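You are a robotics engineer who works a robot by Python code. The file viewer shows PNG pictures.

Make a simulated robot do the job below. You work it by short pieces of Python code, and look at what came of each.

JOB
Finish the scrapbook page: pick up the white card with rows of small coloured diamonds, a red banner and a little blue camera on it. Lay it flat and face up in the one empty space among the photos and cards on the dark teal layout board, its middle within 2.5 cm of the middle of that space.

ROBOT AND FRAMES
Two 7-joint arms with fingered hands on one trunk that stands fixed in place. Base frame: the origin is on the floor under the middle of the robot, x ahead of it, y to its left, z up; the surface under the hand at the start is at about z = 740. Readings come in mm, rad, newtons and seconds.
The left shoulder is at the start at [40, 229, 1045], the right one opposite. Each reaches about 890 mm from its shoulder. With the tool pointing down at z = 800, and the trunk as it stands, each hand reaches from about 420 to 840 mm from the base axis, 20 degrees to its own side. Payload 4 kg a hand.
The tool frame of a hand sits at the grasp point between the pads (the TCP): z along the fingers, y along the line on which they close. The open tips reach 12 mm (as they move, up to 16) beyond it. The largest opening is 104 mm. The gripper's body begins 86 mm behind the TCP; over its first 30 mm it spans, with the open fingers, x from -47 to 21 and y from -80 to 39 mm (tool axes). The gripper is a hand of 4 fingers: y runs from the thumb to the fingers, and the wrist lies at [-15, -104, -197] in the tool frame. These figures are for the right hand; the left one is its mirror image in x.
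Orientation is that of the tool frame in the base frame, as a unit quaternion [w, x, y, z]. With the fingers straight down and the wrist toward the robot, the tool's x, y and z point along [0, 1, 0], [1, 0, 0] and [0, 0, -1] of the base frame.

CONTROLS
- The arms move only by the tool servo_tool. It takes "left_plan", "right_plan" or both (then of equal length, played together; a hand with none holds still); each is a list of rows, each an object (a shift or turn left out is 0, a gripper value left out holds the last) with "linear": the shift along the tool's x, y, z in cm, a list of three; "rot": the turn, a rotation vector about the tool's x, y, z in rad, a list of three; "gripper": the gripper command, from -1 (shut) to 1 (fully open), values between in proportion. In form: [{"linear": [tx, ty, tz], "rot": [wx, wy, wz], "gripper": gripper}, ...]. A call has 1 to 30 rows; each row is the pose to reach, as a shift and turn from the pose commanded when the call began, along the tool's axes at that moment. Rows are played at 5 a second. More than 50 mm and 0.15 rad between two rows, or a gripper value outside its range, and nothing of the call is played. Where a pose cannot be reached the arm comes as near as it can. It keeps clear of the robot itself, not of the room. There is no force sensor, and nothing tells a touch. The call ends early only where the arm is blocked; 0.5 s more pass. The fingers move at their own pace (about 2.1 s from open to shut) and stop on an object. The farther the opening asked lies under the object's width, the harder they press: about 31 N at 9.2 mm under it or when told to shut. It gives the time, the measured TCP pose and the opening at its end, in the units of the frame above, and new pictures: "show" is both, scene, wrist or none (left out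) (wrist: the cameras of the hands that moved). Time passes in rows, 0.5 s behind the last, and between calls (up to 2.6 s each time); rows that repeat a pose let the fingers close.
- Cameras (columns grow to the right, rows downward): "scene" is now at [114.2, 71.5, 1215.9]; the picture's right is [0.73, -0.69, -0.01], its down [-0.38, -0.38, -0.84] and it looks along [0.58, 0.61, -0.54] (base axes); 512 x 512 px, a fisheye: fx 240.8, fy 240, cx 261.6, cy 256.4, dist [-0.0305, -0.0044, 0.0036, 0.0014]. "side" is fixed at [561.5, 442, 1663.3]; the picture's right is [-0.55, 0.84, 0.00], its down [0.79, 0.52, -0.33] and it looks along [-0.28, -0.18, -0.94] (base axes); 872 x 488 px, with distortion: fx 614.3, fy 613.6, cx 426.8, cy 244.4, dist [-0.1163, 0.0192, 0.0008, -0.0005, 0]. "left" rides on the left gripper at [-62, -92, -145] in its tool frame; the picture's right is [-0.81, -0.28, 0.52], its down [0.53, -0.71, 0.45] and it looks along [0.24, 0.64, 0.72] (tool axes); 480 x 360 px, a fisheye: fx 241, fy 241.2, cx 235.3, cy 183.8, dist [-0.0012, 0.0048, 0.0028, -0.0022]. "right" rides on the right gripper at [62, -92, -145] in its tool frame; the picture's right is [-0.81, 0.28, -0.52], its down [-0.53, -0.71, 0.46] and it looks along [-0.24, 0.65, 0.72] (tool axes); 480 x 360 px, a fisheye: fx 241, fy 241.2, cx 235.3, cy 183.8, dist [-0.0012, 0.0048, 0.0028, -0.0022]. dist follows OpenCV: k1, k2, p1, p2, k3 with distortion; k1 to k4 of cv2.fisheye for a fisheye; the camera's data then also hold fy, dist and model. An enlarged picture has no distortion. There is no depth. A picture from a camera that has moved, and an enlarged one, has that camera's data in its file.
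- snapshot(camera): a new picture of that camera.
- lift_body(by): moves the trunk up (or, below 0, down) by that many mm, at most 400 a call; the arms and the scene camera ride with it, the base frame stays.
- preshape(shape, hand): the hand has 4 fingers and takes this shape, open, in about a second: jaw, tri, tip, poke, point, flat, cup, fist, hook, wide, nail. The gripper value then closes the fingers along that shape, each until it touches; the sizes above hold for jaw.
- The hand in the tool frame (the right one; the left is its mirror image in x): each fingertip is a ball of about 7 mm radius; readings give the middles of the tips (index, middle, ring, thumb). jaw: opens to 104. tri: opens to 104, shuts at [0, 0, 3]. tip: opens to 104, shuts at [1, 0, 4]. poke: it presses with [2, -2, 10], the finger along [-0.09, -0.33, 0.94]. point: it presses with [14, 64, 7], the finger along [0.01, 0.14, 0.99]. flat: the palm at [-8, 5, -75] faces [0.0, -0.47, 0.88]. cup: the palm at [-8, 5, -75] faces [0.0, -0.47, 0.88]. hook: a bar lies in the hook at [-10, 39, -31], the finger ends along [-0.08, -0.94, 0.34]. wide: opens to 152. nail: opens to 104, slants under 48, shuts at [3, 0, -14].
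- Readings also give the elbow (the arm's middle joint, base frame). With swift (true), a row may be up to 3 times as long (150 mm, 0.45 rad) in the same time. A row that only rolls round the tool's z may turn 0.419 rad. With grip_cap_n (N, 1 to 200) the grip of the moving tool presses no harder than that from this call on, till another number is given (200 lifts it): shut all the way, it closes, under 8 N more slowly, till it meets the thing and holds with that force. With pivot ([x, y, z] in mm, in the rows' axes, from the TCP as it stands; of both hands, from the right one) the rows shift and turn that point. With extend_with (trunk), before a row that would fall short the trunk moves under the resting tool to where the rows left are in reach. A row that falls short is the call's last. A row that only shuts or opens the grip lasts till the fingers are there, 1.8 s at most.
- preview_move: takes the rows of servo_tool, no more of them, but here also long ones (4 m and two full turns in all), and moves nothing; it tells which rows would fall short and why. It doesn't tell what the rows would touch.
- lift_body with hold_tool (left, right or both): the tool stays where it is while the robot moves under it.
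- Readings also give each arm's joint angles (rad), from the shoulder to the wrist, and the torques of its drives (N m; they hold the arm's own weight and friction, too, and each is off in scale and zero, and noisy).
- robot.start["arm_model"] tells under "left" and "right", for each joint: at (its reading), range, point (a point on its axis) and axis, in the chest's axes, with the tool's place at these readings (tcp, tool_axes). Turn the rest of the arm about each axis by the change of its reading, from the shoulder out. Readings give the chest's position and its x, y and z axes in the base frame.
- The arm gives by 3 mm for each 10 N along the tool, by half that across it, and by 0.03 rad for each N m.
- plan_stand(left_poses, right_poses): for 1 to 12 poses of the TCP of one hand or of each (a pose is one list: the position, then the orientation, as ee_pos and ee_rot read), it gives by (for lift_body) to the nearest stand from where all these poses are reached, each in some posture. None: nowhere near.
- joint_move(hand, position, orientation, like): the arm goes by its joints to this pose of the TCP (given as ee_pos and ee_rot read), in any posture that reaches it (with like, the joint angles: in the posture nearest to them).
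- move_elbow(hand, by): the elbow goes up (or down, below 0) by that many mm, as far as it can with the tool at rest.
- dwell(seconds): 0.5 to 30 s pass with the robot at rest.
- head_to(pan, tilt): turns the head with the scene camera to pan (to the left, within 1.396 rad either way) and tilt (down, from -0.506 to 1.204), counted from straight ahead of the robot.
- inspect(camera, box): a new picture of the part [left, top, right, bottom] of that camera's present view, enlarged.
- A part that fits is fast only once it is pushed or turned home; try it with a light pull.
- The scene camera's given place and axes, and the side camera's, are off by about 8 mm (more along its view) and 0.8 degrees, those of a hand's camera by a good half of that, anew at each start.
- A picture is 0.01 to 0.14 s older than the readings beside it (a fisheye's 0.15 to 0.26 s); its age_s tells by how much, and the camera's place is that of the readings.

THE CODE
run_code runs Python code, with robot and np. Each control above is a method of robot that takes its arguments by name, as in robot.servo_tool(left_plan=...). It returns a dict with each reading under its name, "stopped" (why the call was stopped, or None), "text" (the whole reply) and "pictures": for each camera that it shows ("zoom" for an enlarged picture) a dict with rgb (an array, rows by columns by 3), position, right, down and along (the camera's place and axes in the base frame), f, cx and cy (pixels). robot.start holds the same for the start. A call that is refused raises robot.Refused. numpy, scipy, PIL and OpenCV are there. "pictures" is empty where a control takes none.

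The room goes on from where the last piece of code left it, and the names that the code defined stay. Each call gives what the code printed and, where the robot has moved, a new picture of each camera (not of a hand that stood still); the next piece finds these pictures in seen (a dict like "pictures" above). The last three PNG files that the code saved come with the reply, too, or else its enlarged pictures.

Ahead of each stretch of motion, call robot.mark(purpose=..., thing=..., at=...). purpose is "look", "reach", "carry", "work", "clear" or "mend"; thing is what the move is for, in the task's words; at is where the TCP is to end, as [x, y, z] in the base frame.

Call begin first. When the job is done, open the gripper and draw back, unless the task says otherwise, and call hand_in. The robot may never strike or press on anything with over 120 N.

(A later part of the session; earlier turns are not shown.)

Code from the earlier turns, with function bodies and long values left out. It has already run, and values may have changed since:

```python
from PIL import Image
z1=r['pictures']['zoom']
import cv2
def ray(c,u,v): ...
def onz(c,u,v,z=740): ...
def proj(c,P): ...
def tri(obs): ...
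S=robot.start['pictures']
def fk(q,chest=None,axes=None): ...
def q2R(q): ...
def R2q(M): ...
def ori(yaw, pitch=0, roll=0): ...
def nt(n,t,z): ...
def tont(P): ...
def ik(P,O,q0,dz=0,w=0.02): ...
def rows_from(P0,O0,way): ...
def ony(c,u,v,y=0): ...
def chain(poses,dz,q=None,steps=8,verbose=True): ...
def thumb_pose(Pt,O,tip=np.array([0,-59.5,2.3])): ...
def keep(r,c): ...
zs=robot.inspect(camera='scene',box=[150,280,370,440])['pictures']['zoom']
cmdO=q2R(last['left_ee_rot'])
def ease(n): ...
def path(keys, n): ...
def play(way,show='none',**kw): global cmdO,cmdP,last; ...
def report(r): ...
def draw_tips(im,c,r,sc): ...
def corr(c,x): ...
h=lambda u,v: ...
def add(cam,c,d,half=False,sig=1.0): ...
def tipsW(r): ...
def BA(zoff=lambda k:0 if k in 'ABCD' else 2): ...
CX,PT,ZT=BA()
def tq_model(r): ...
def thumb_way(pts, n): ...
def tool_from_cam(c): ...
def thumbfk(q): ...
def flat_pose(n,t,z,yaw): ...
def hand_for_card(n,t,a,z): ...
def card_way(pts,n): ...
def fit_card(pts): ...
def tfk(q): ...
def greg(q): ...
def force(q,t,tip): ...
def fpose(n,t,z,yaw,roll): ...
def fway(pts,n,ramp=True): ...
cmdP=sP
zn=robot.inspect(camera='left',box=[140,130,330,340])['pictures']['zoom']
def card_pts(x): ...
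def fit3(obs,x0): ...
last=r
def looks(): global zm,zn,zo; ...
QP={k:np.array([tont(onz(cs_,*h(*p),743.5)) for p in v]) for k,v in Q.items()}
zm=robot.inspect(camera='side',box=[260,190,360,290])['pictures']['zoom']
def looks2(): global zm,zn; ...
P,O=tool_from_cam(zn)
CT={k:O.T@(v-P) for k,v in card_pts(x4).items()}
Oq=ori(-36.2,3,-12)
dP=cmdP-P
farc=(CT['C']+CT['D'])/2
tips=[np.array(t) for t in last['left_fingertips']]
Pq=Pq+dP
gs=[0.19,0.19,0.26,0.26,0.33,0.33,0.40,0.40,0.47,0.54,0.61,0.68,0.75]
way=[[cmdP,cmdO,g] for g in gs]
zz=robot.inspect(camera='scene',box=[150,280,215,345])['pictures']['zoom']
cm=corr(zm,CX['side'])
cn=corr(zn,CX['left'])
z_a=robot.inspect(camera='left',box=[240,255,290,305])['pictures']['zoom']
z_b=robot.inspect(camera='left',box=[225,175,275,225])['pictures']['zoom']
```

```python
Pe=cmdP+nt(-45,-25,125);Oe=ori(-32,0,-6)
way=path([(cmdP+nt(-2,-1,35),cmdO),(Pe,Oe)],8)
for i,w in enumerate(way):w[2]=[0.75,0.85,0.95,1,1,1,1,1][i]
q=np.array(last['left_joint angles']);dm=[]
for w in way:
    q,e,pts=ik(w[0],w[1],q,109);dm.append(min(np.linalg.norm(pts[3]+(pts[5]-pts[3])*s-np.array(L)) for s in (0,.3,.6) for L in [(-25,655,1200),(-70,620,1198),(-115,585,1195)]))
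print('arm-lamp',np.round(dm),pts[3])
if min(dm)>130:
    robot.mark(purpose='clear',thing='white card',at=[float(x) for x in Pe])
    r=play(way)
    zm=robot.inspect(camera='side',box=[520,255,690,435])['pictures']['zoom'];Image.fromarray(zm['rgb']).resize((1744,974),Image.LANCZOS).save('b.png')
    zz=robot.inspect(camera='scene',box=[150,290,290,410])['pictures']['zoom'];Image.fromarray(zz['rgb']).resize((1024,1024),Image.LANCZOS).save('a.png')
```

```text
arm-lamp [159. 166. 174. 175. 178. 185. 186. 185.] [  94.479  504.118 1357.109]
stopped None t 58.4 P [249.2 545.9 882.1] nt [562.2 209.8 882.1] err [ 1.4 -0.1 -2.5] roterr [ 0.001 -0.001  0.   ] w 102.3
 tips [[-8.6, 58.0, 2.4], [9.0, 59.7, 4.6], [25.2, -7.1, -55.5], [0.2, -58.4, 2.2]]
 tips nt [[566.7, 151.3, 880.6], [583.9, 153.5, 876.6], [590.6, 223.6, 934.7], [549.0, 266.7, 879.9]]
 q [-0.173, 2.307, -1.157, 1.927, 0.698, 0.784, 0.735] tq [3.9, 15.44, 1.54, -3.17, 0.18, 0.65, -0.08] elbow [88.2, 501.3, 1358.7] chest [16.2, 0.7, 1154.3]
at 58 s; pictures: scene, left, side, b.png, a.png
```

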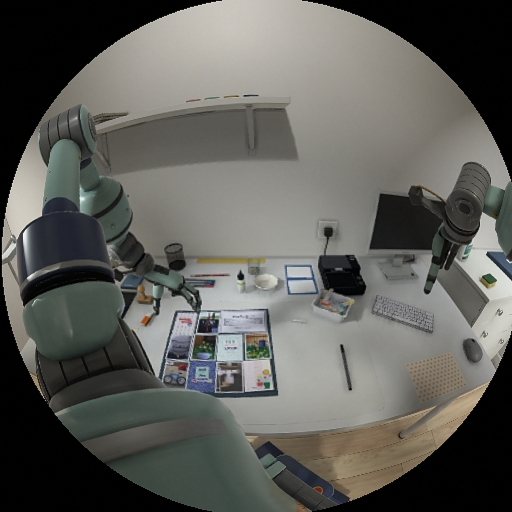

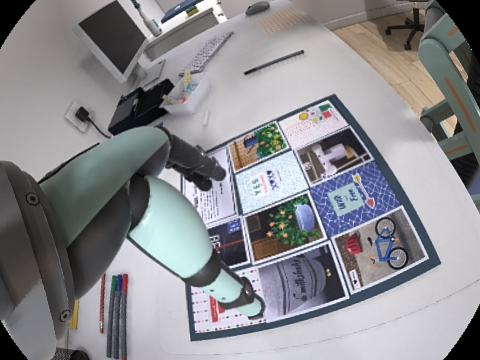

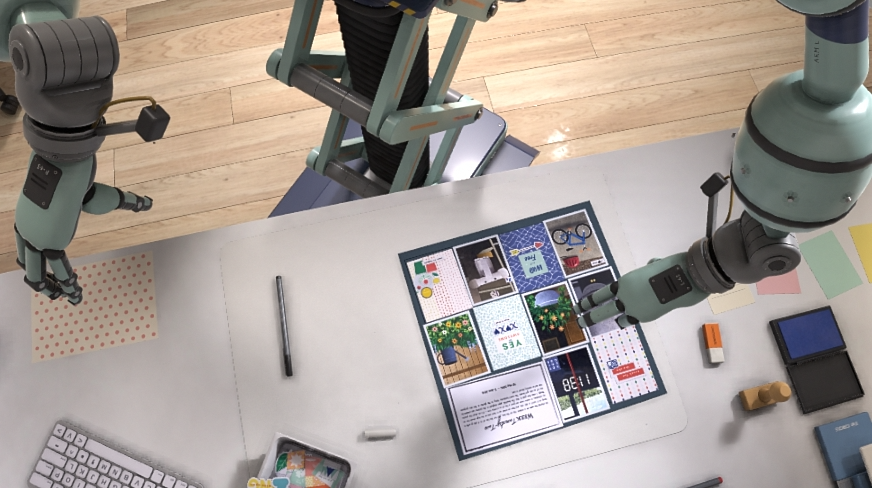

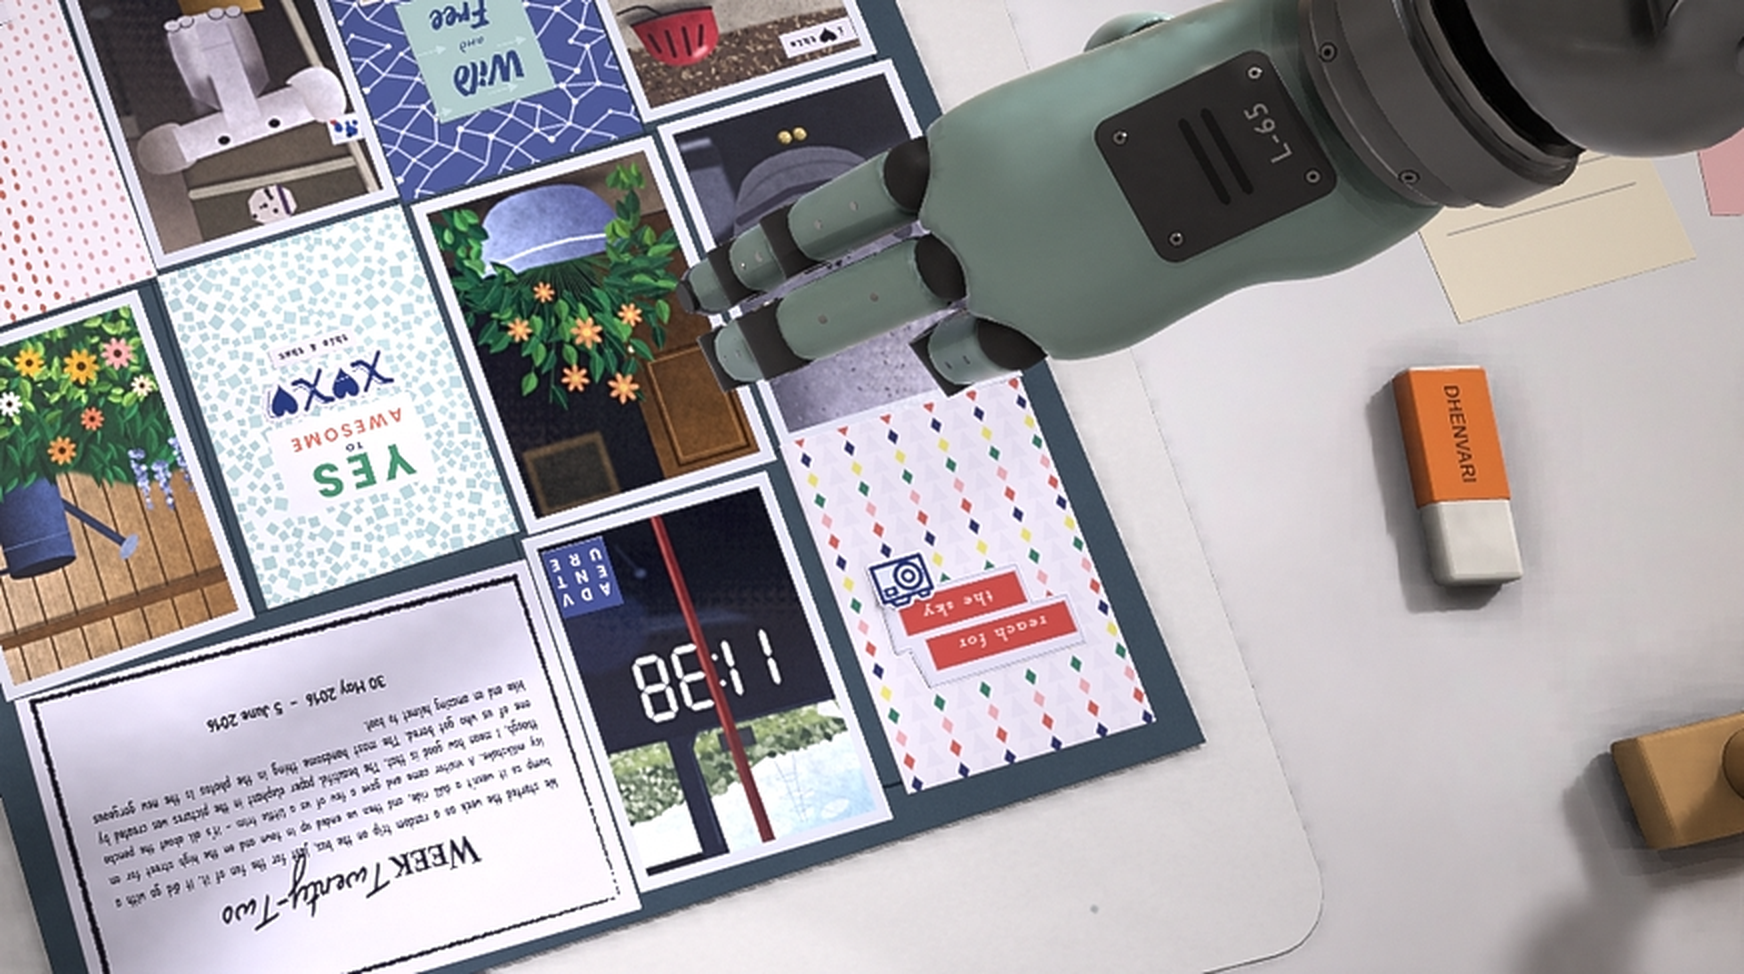

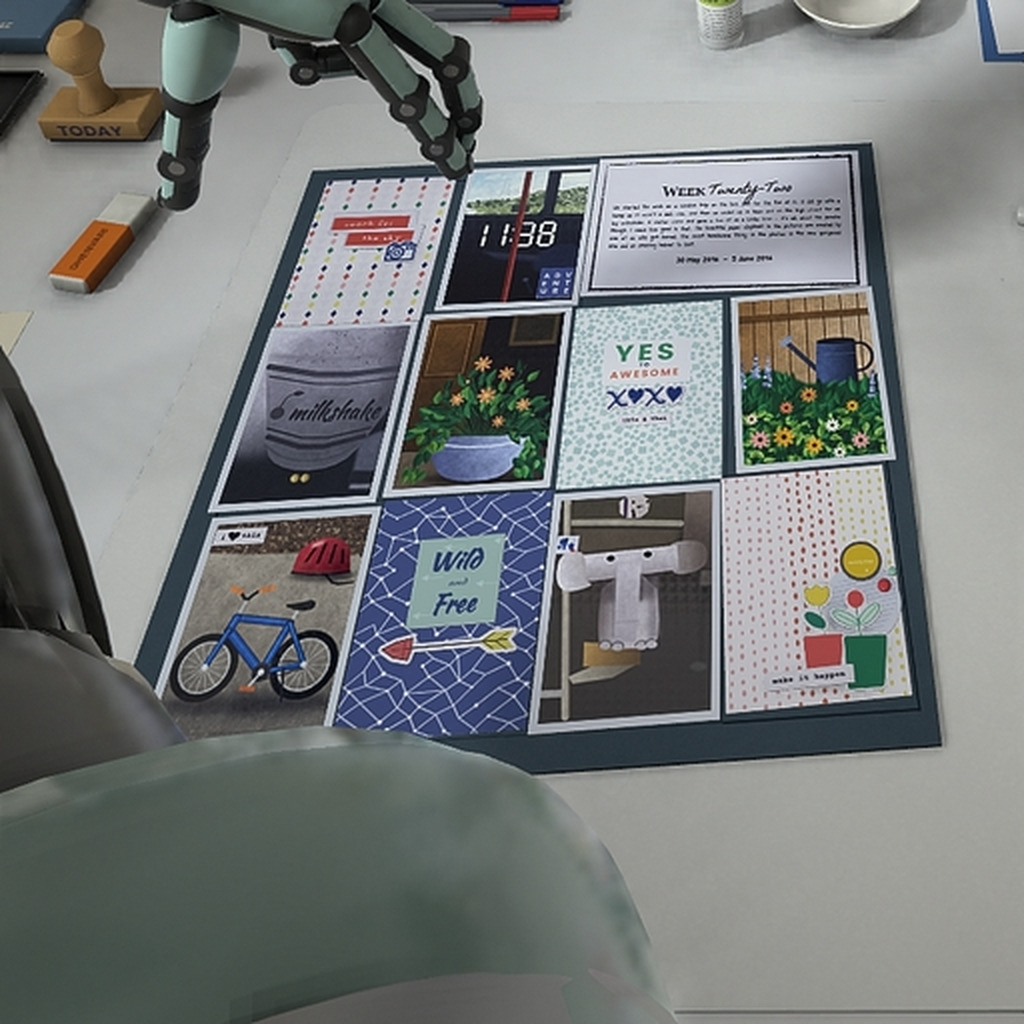

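```python
cm=corr(zm,CX['side'])
x,e=fit_card({k:tont(onz(cm,*h(*p),743.5)) for k,p in dict(A=(782,445),B=(1021,374),C=(1156,719),D=(908,794)).items()})
g=QP['clock'].mean(0)+QP['milk'].mean(0)-QP['flower'].mean(0);print(x,e,'off',np.linalg.norm(x[:2]-g[:2]).round(1))
Image.fromarray(np.vstack([S['side']['rgb'],seen['side']['rgb']])).resize((1308,1464),Image.LANCZOS).save('a.png')
z_t=robot.inspect(camera='scene',box=[150,280,370,440])['pictures']['zoom'];Image.fromarray(np.hstack([zs['rgb'],z_t['rgb']])).resize((1800,900),Image.LANCZOS).save('b.png')
```

```text
[634.9 237.7   3.6] 0.6 off 3.5
at 58 s; pictures: a.png, b.png
```

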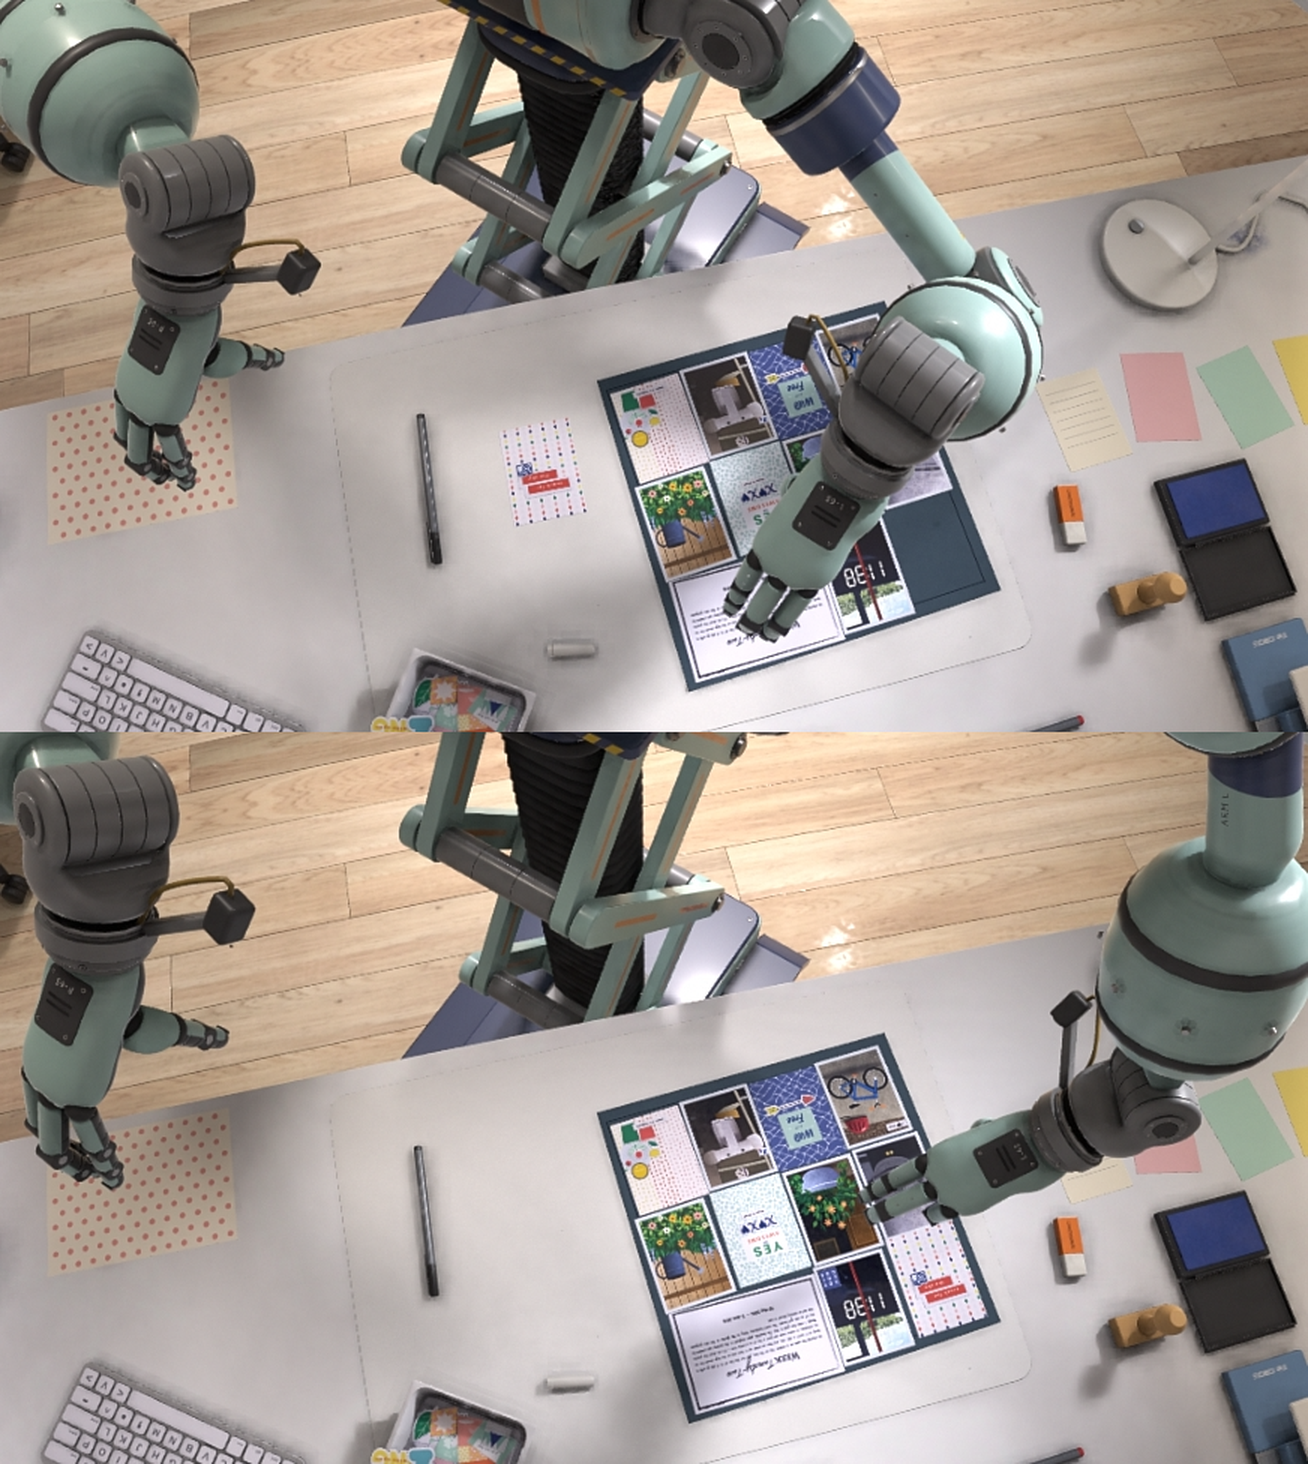

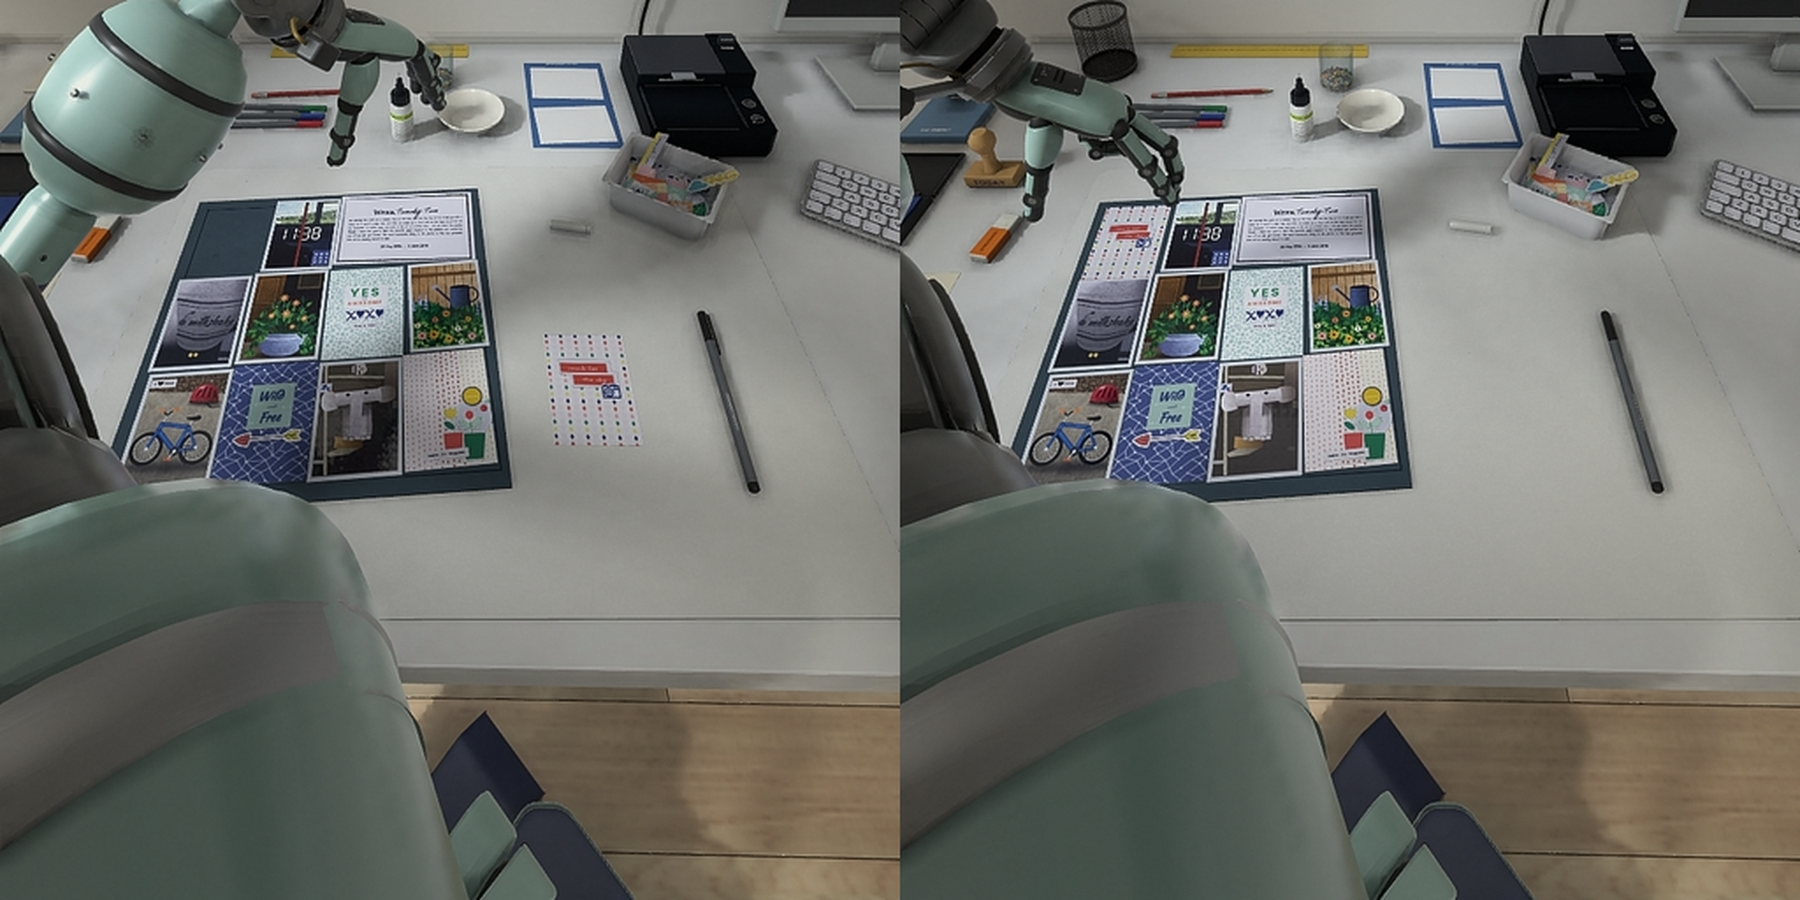

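```python
z1b=robot.inspect(camera='side',box=[300,240,440,380])['pictures']['zoom']
a=z1['rgb'][100:487,70:220];b=z1b['rgb'][100:487,70:220]
Image.fromarray(np.hstack([a,b])).resize((1050,1354),Image.LANCZOS).save('a.png')
z5b=robot.inspect(camera='scene',box=[325,338,365,395])['pictures']['zoom'];Image.fromarray(z5b['rgb']).resize((1024,1024),Image.LANCZOS).save('b.png')
zp2=robot.inspect(camera='side',box=[262,330,312,385])['pictures']['zoom'];Image.fromarray(zp2['rgb']).resize((1744,974),Image.LANCZOS).save('c.png')
```

```text
at 58 s; pictures: a.png, b.png, c.png
```

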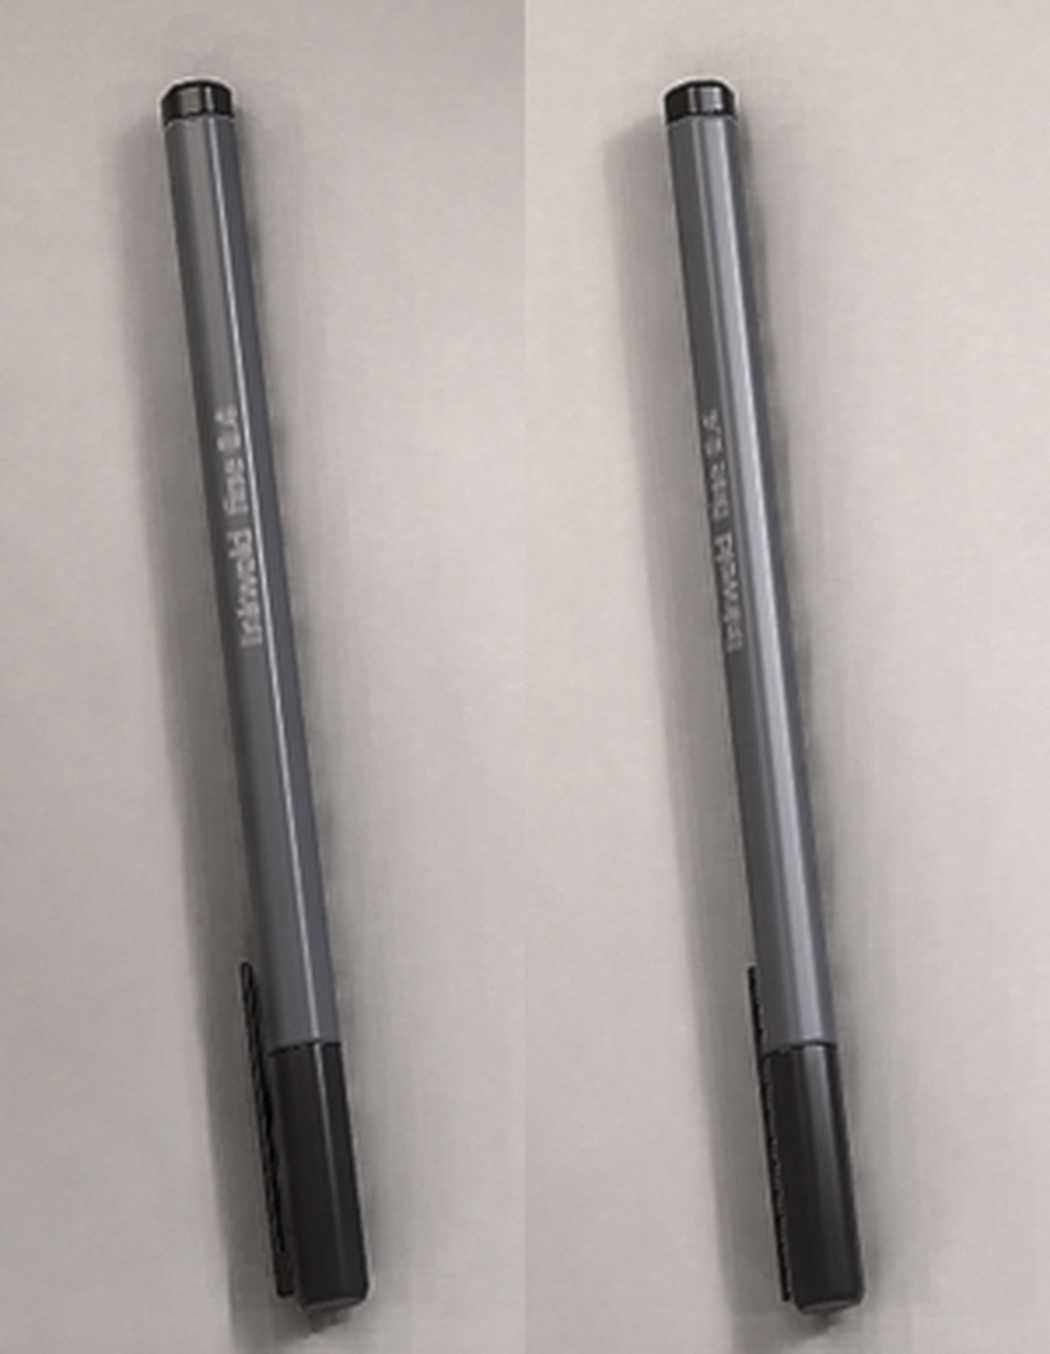

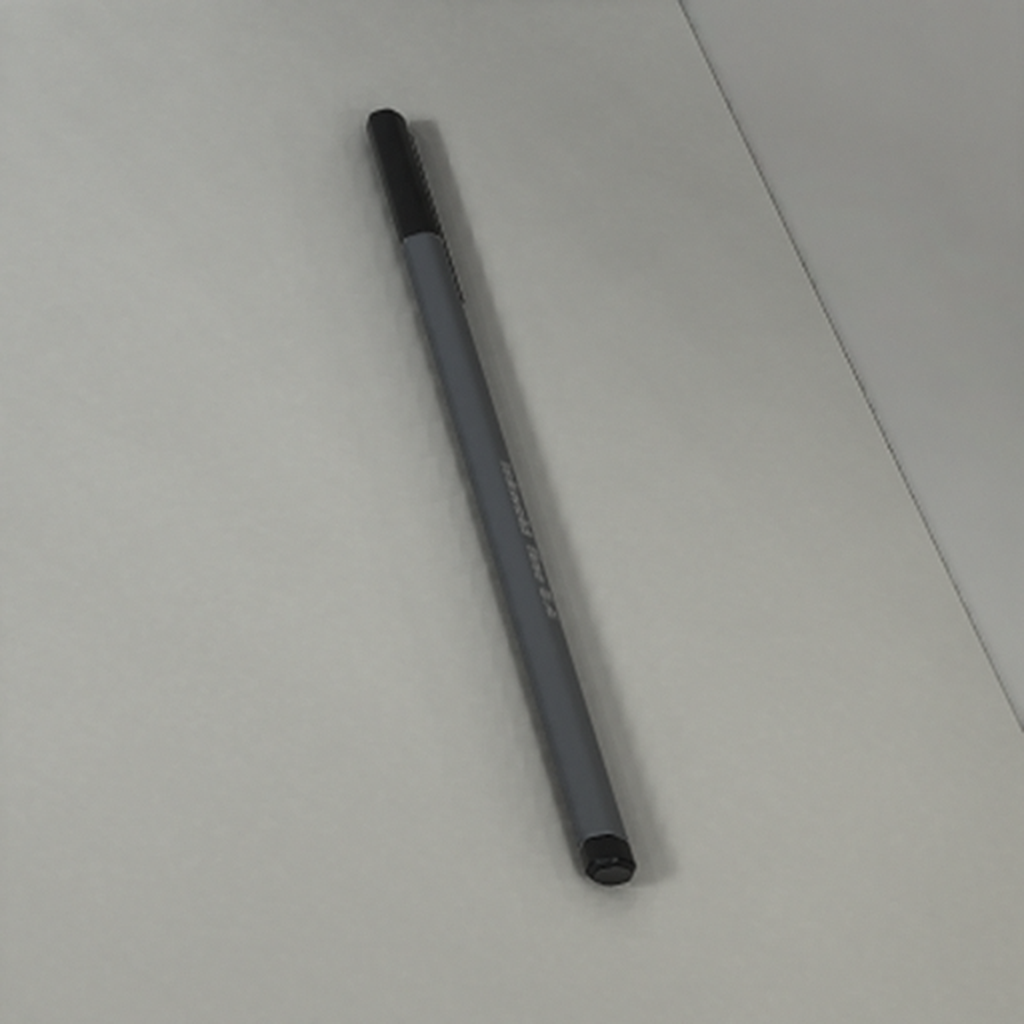

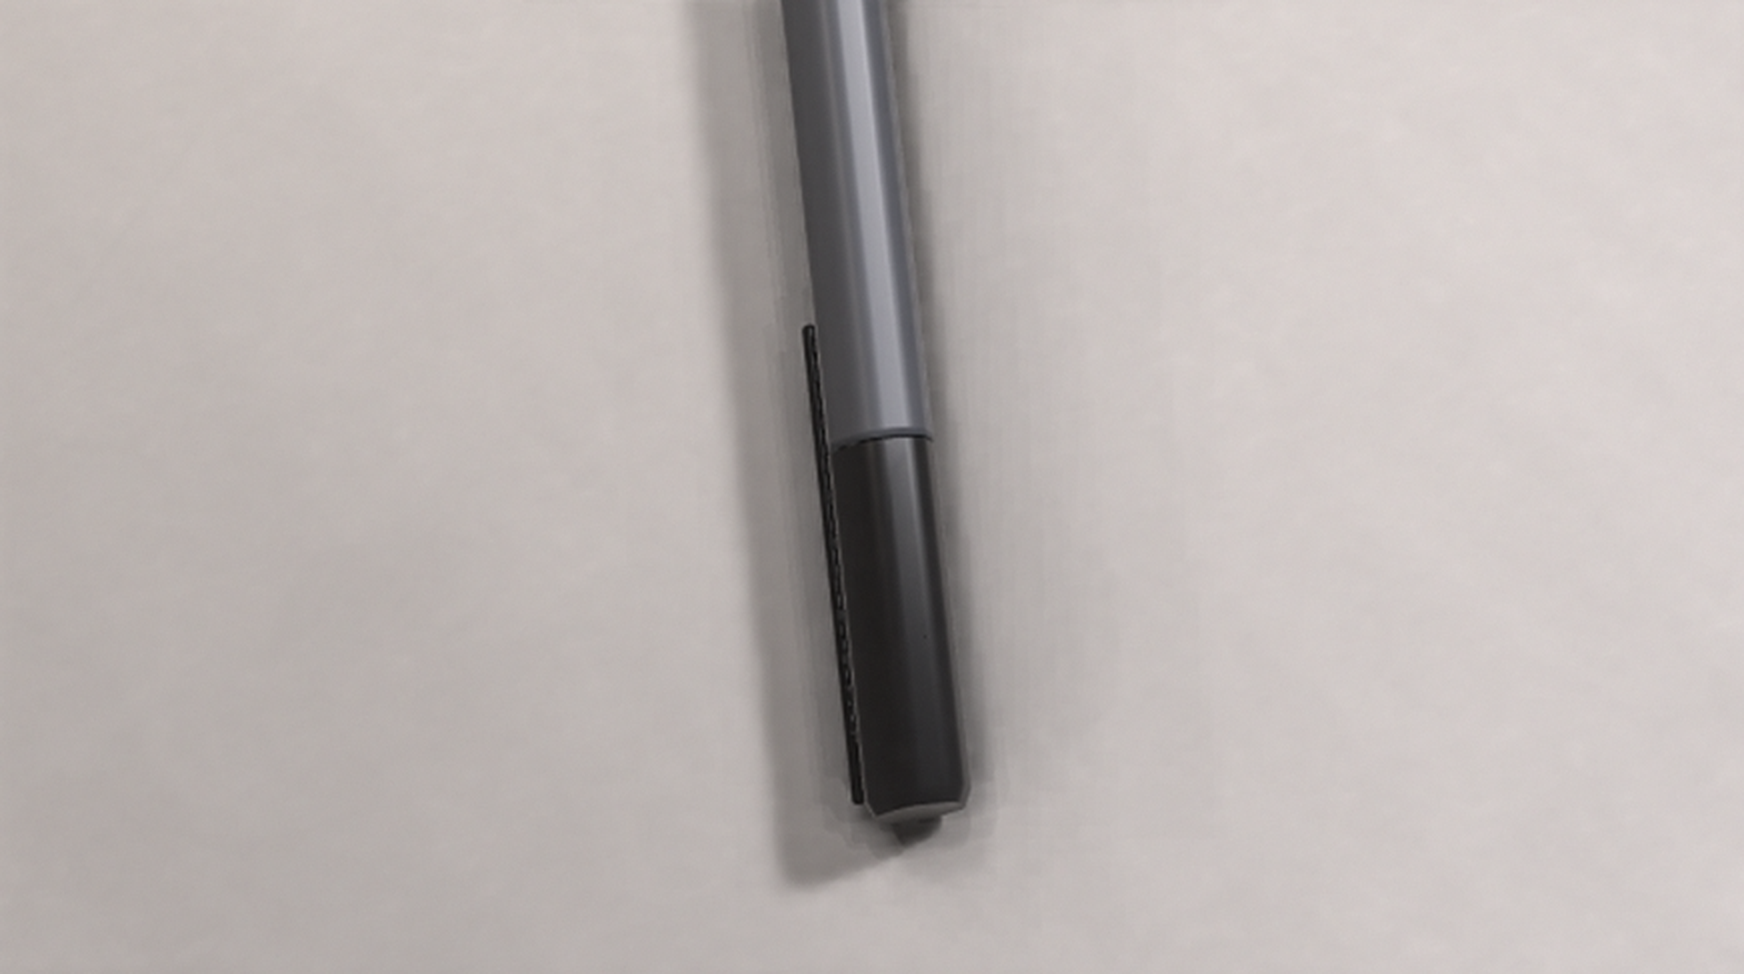

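```python
from scipy.ndimage import map_coordinates
def prof(c,n0,n1,z=745.2):
    cc=corr(c,CX['side']);g=c['rgb'].astype(float).mean(2)
    ts=np.arange(-14,14.01,0.1);out=[]
    for n in np.arange(n0,n1,0.5):
        tc=-250.4-(n-391.6)*0.034
        uv=np.array([proj(cc,nt(n,tc+t,z)) for t in ts]);out.append(map_coordinates(g,[uv[:,1],uv[:,0]],order=3))
    return ts,np.array(out)
import matplotlib;matplotlib.use('Agg');import matplotlib.pyplot as plt
fig,ax=plt.subplots(3,1,figsize=(12,11))
for nm,c in [('start',z1),('now',z1b)]:
    ts,a=prof(c,437,467);ts,b=prof(c,475,500);ts,b2=prof(c,405,430);ts,cp=prof(c,528,545)
    base=(b.mean(0)+b2.mean(0))/2
    d=np.gradient(base);l=ts[np.argmin(np.where(ts<0,d,0))];r_=ts[np.argmax(np.where(ts>-1,d,0))]
    tx=a.std(0);w=np.clip(tx-0.4*tx.max(),0,None)*((ts>l+.3)&(ts<r_-.8));tc=(w*ts).sum()/w.sum()
    print(nm,'edges',l.round(2),r_.round(2),'centre',((l+r_)/2).round(2),'text',tc.round(2))
    ax[0].plot(ts,base,label=nm);ax[1].plot(ts,tx);ax[2].plot(ts,cp.mean(0))
for a in ax:a.grid();a.set_xticks(range(-14,15))
ax[0].legend();fig.savefig('a.png')
# shift of the mat from the board's corner
A=cv2.cvtColor(z1['rgb'][230:480,620:860],cv2.COLOR_RGB2GRAY).astype('float32');B=cv2.cvtColor(z1b['rgb'][230:480,620:860],cv2.COLOR_RGB2GRAY).astype('float32')
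print(cv2.phaseCorrelate(A,B,cv2.createHanningWindow(A.shape[::-1],cv2.CV_32F)),'mm/px',960/z1['f'])
```

```text
Traceback (most recent call last):
  File "code43", line 9, in <module>
    import matplotlib;matplotlib.use('Agg');import matplotlib.pyplot as plt
    ^^^^^^^^^^^^^^^^^
ModuleNotFoundError: No module named 'matplotlib'
at 58 s; pictures: none, as the robot has not moved
```

```python
ims=[]
for nm,c in [('start',z1),('now',z1b)]:
    ts,a=prof(c,437,467);ts,b=prof(c,475,500);ts,b2=prof(c,405,430);ts,cp=prof(c,528,545)
    base=(b.mean(0)+b2.mean(0))/2
    d=np.gradient(base);l=ts[np.argmin(np.where(ts<0,d,0))];r_=ts[np.argmax(np.where(ts>0.8,d,0))]
    tx=a.std(0);w=np.clip(tx-0.4*tx.max(),0,None)*((ts>l+.3)&(ts<r_-.8));tc=(w*ts).sum()/w.sum()
    print(nm,'edges',l.round(2),r_.round(2),'centre',((l+r_)/2).round(2),'text',tc.round(2))
    ts,al=prof(c,385,555);ims.append(cv2.resize(np.clip(al,0,255).astype('uint8'),(562,1020)))
Image.fromarray(np.hstack(ims)).save('a.png')
A=cv2.cvtColor(z1['rgb'][230:480,620:860],cv2.COLOR_RGB2GRAY).astype('float32');B=cv2.cvtColor(z1b['rgb'][230:480,620:860],cv2.COLOR_RGB2GRAY).astype('float32')
print(cv2.phaseCorrelate(A,B,cv2.createHanningWindow(A.shape[::-1],cv2.CV_32F)),'mm/px',960/z1['f'])
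```

```text
start edges -4.6 1.2 centre -1.7 text -0.89
now edges -0.0 2.3 centre 1.15 text 0.4
((-0.1777493619728716, -0.08266298407815498), 0.9284442789713542) mm/px 0.4540295119182747
at 58 s; pictures: a.png
```

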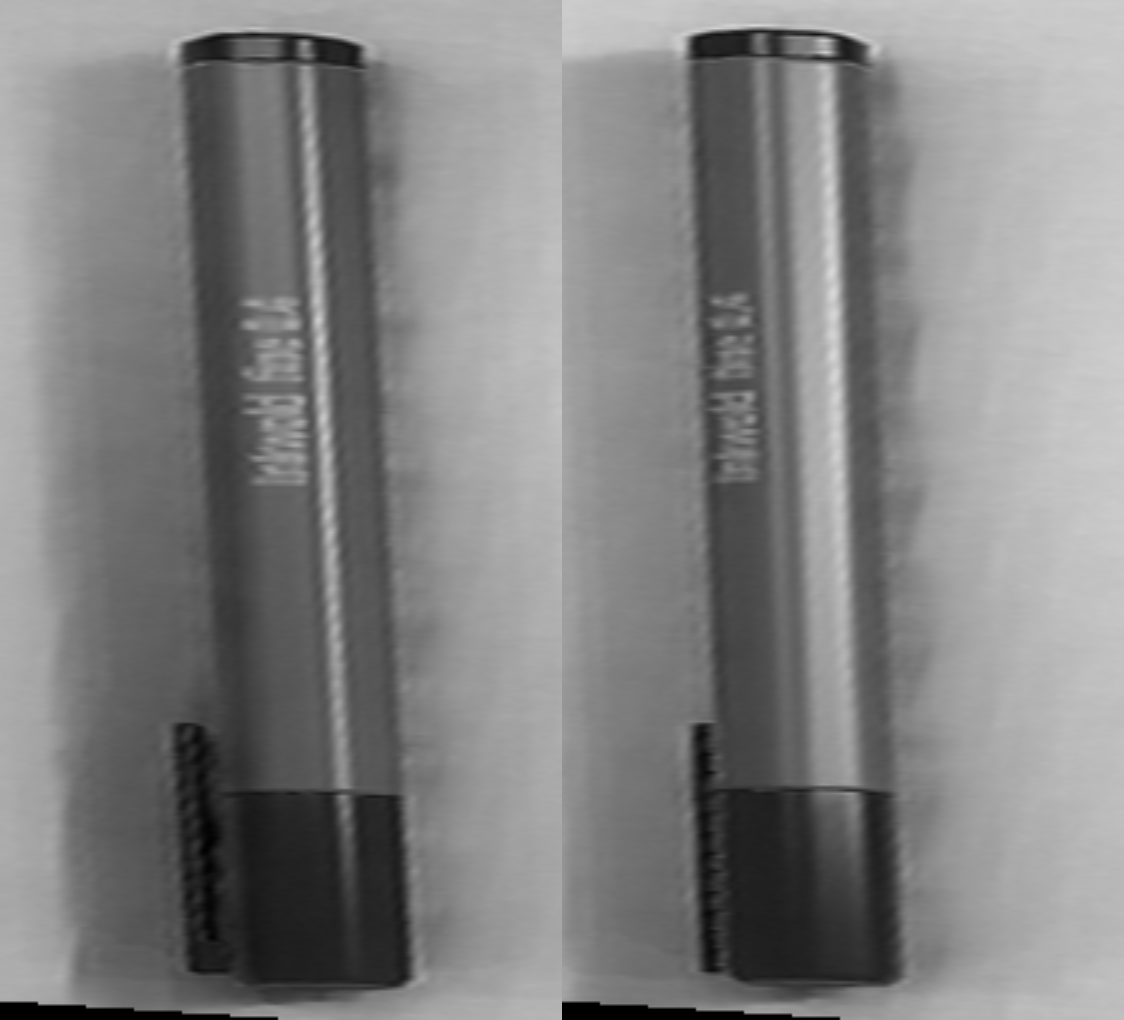

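Request:
hand_in()

```text
Handed in.
```

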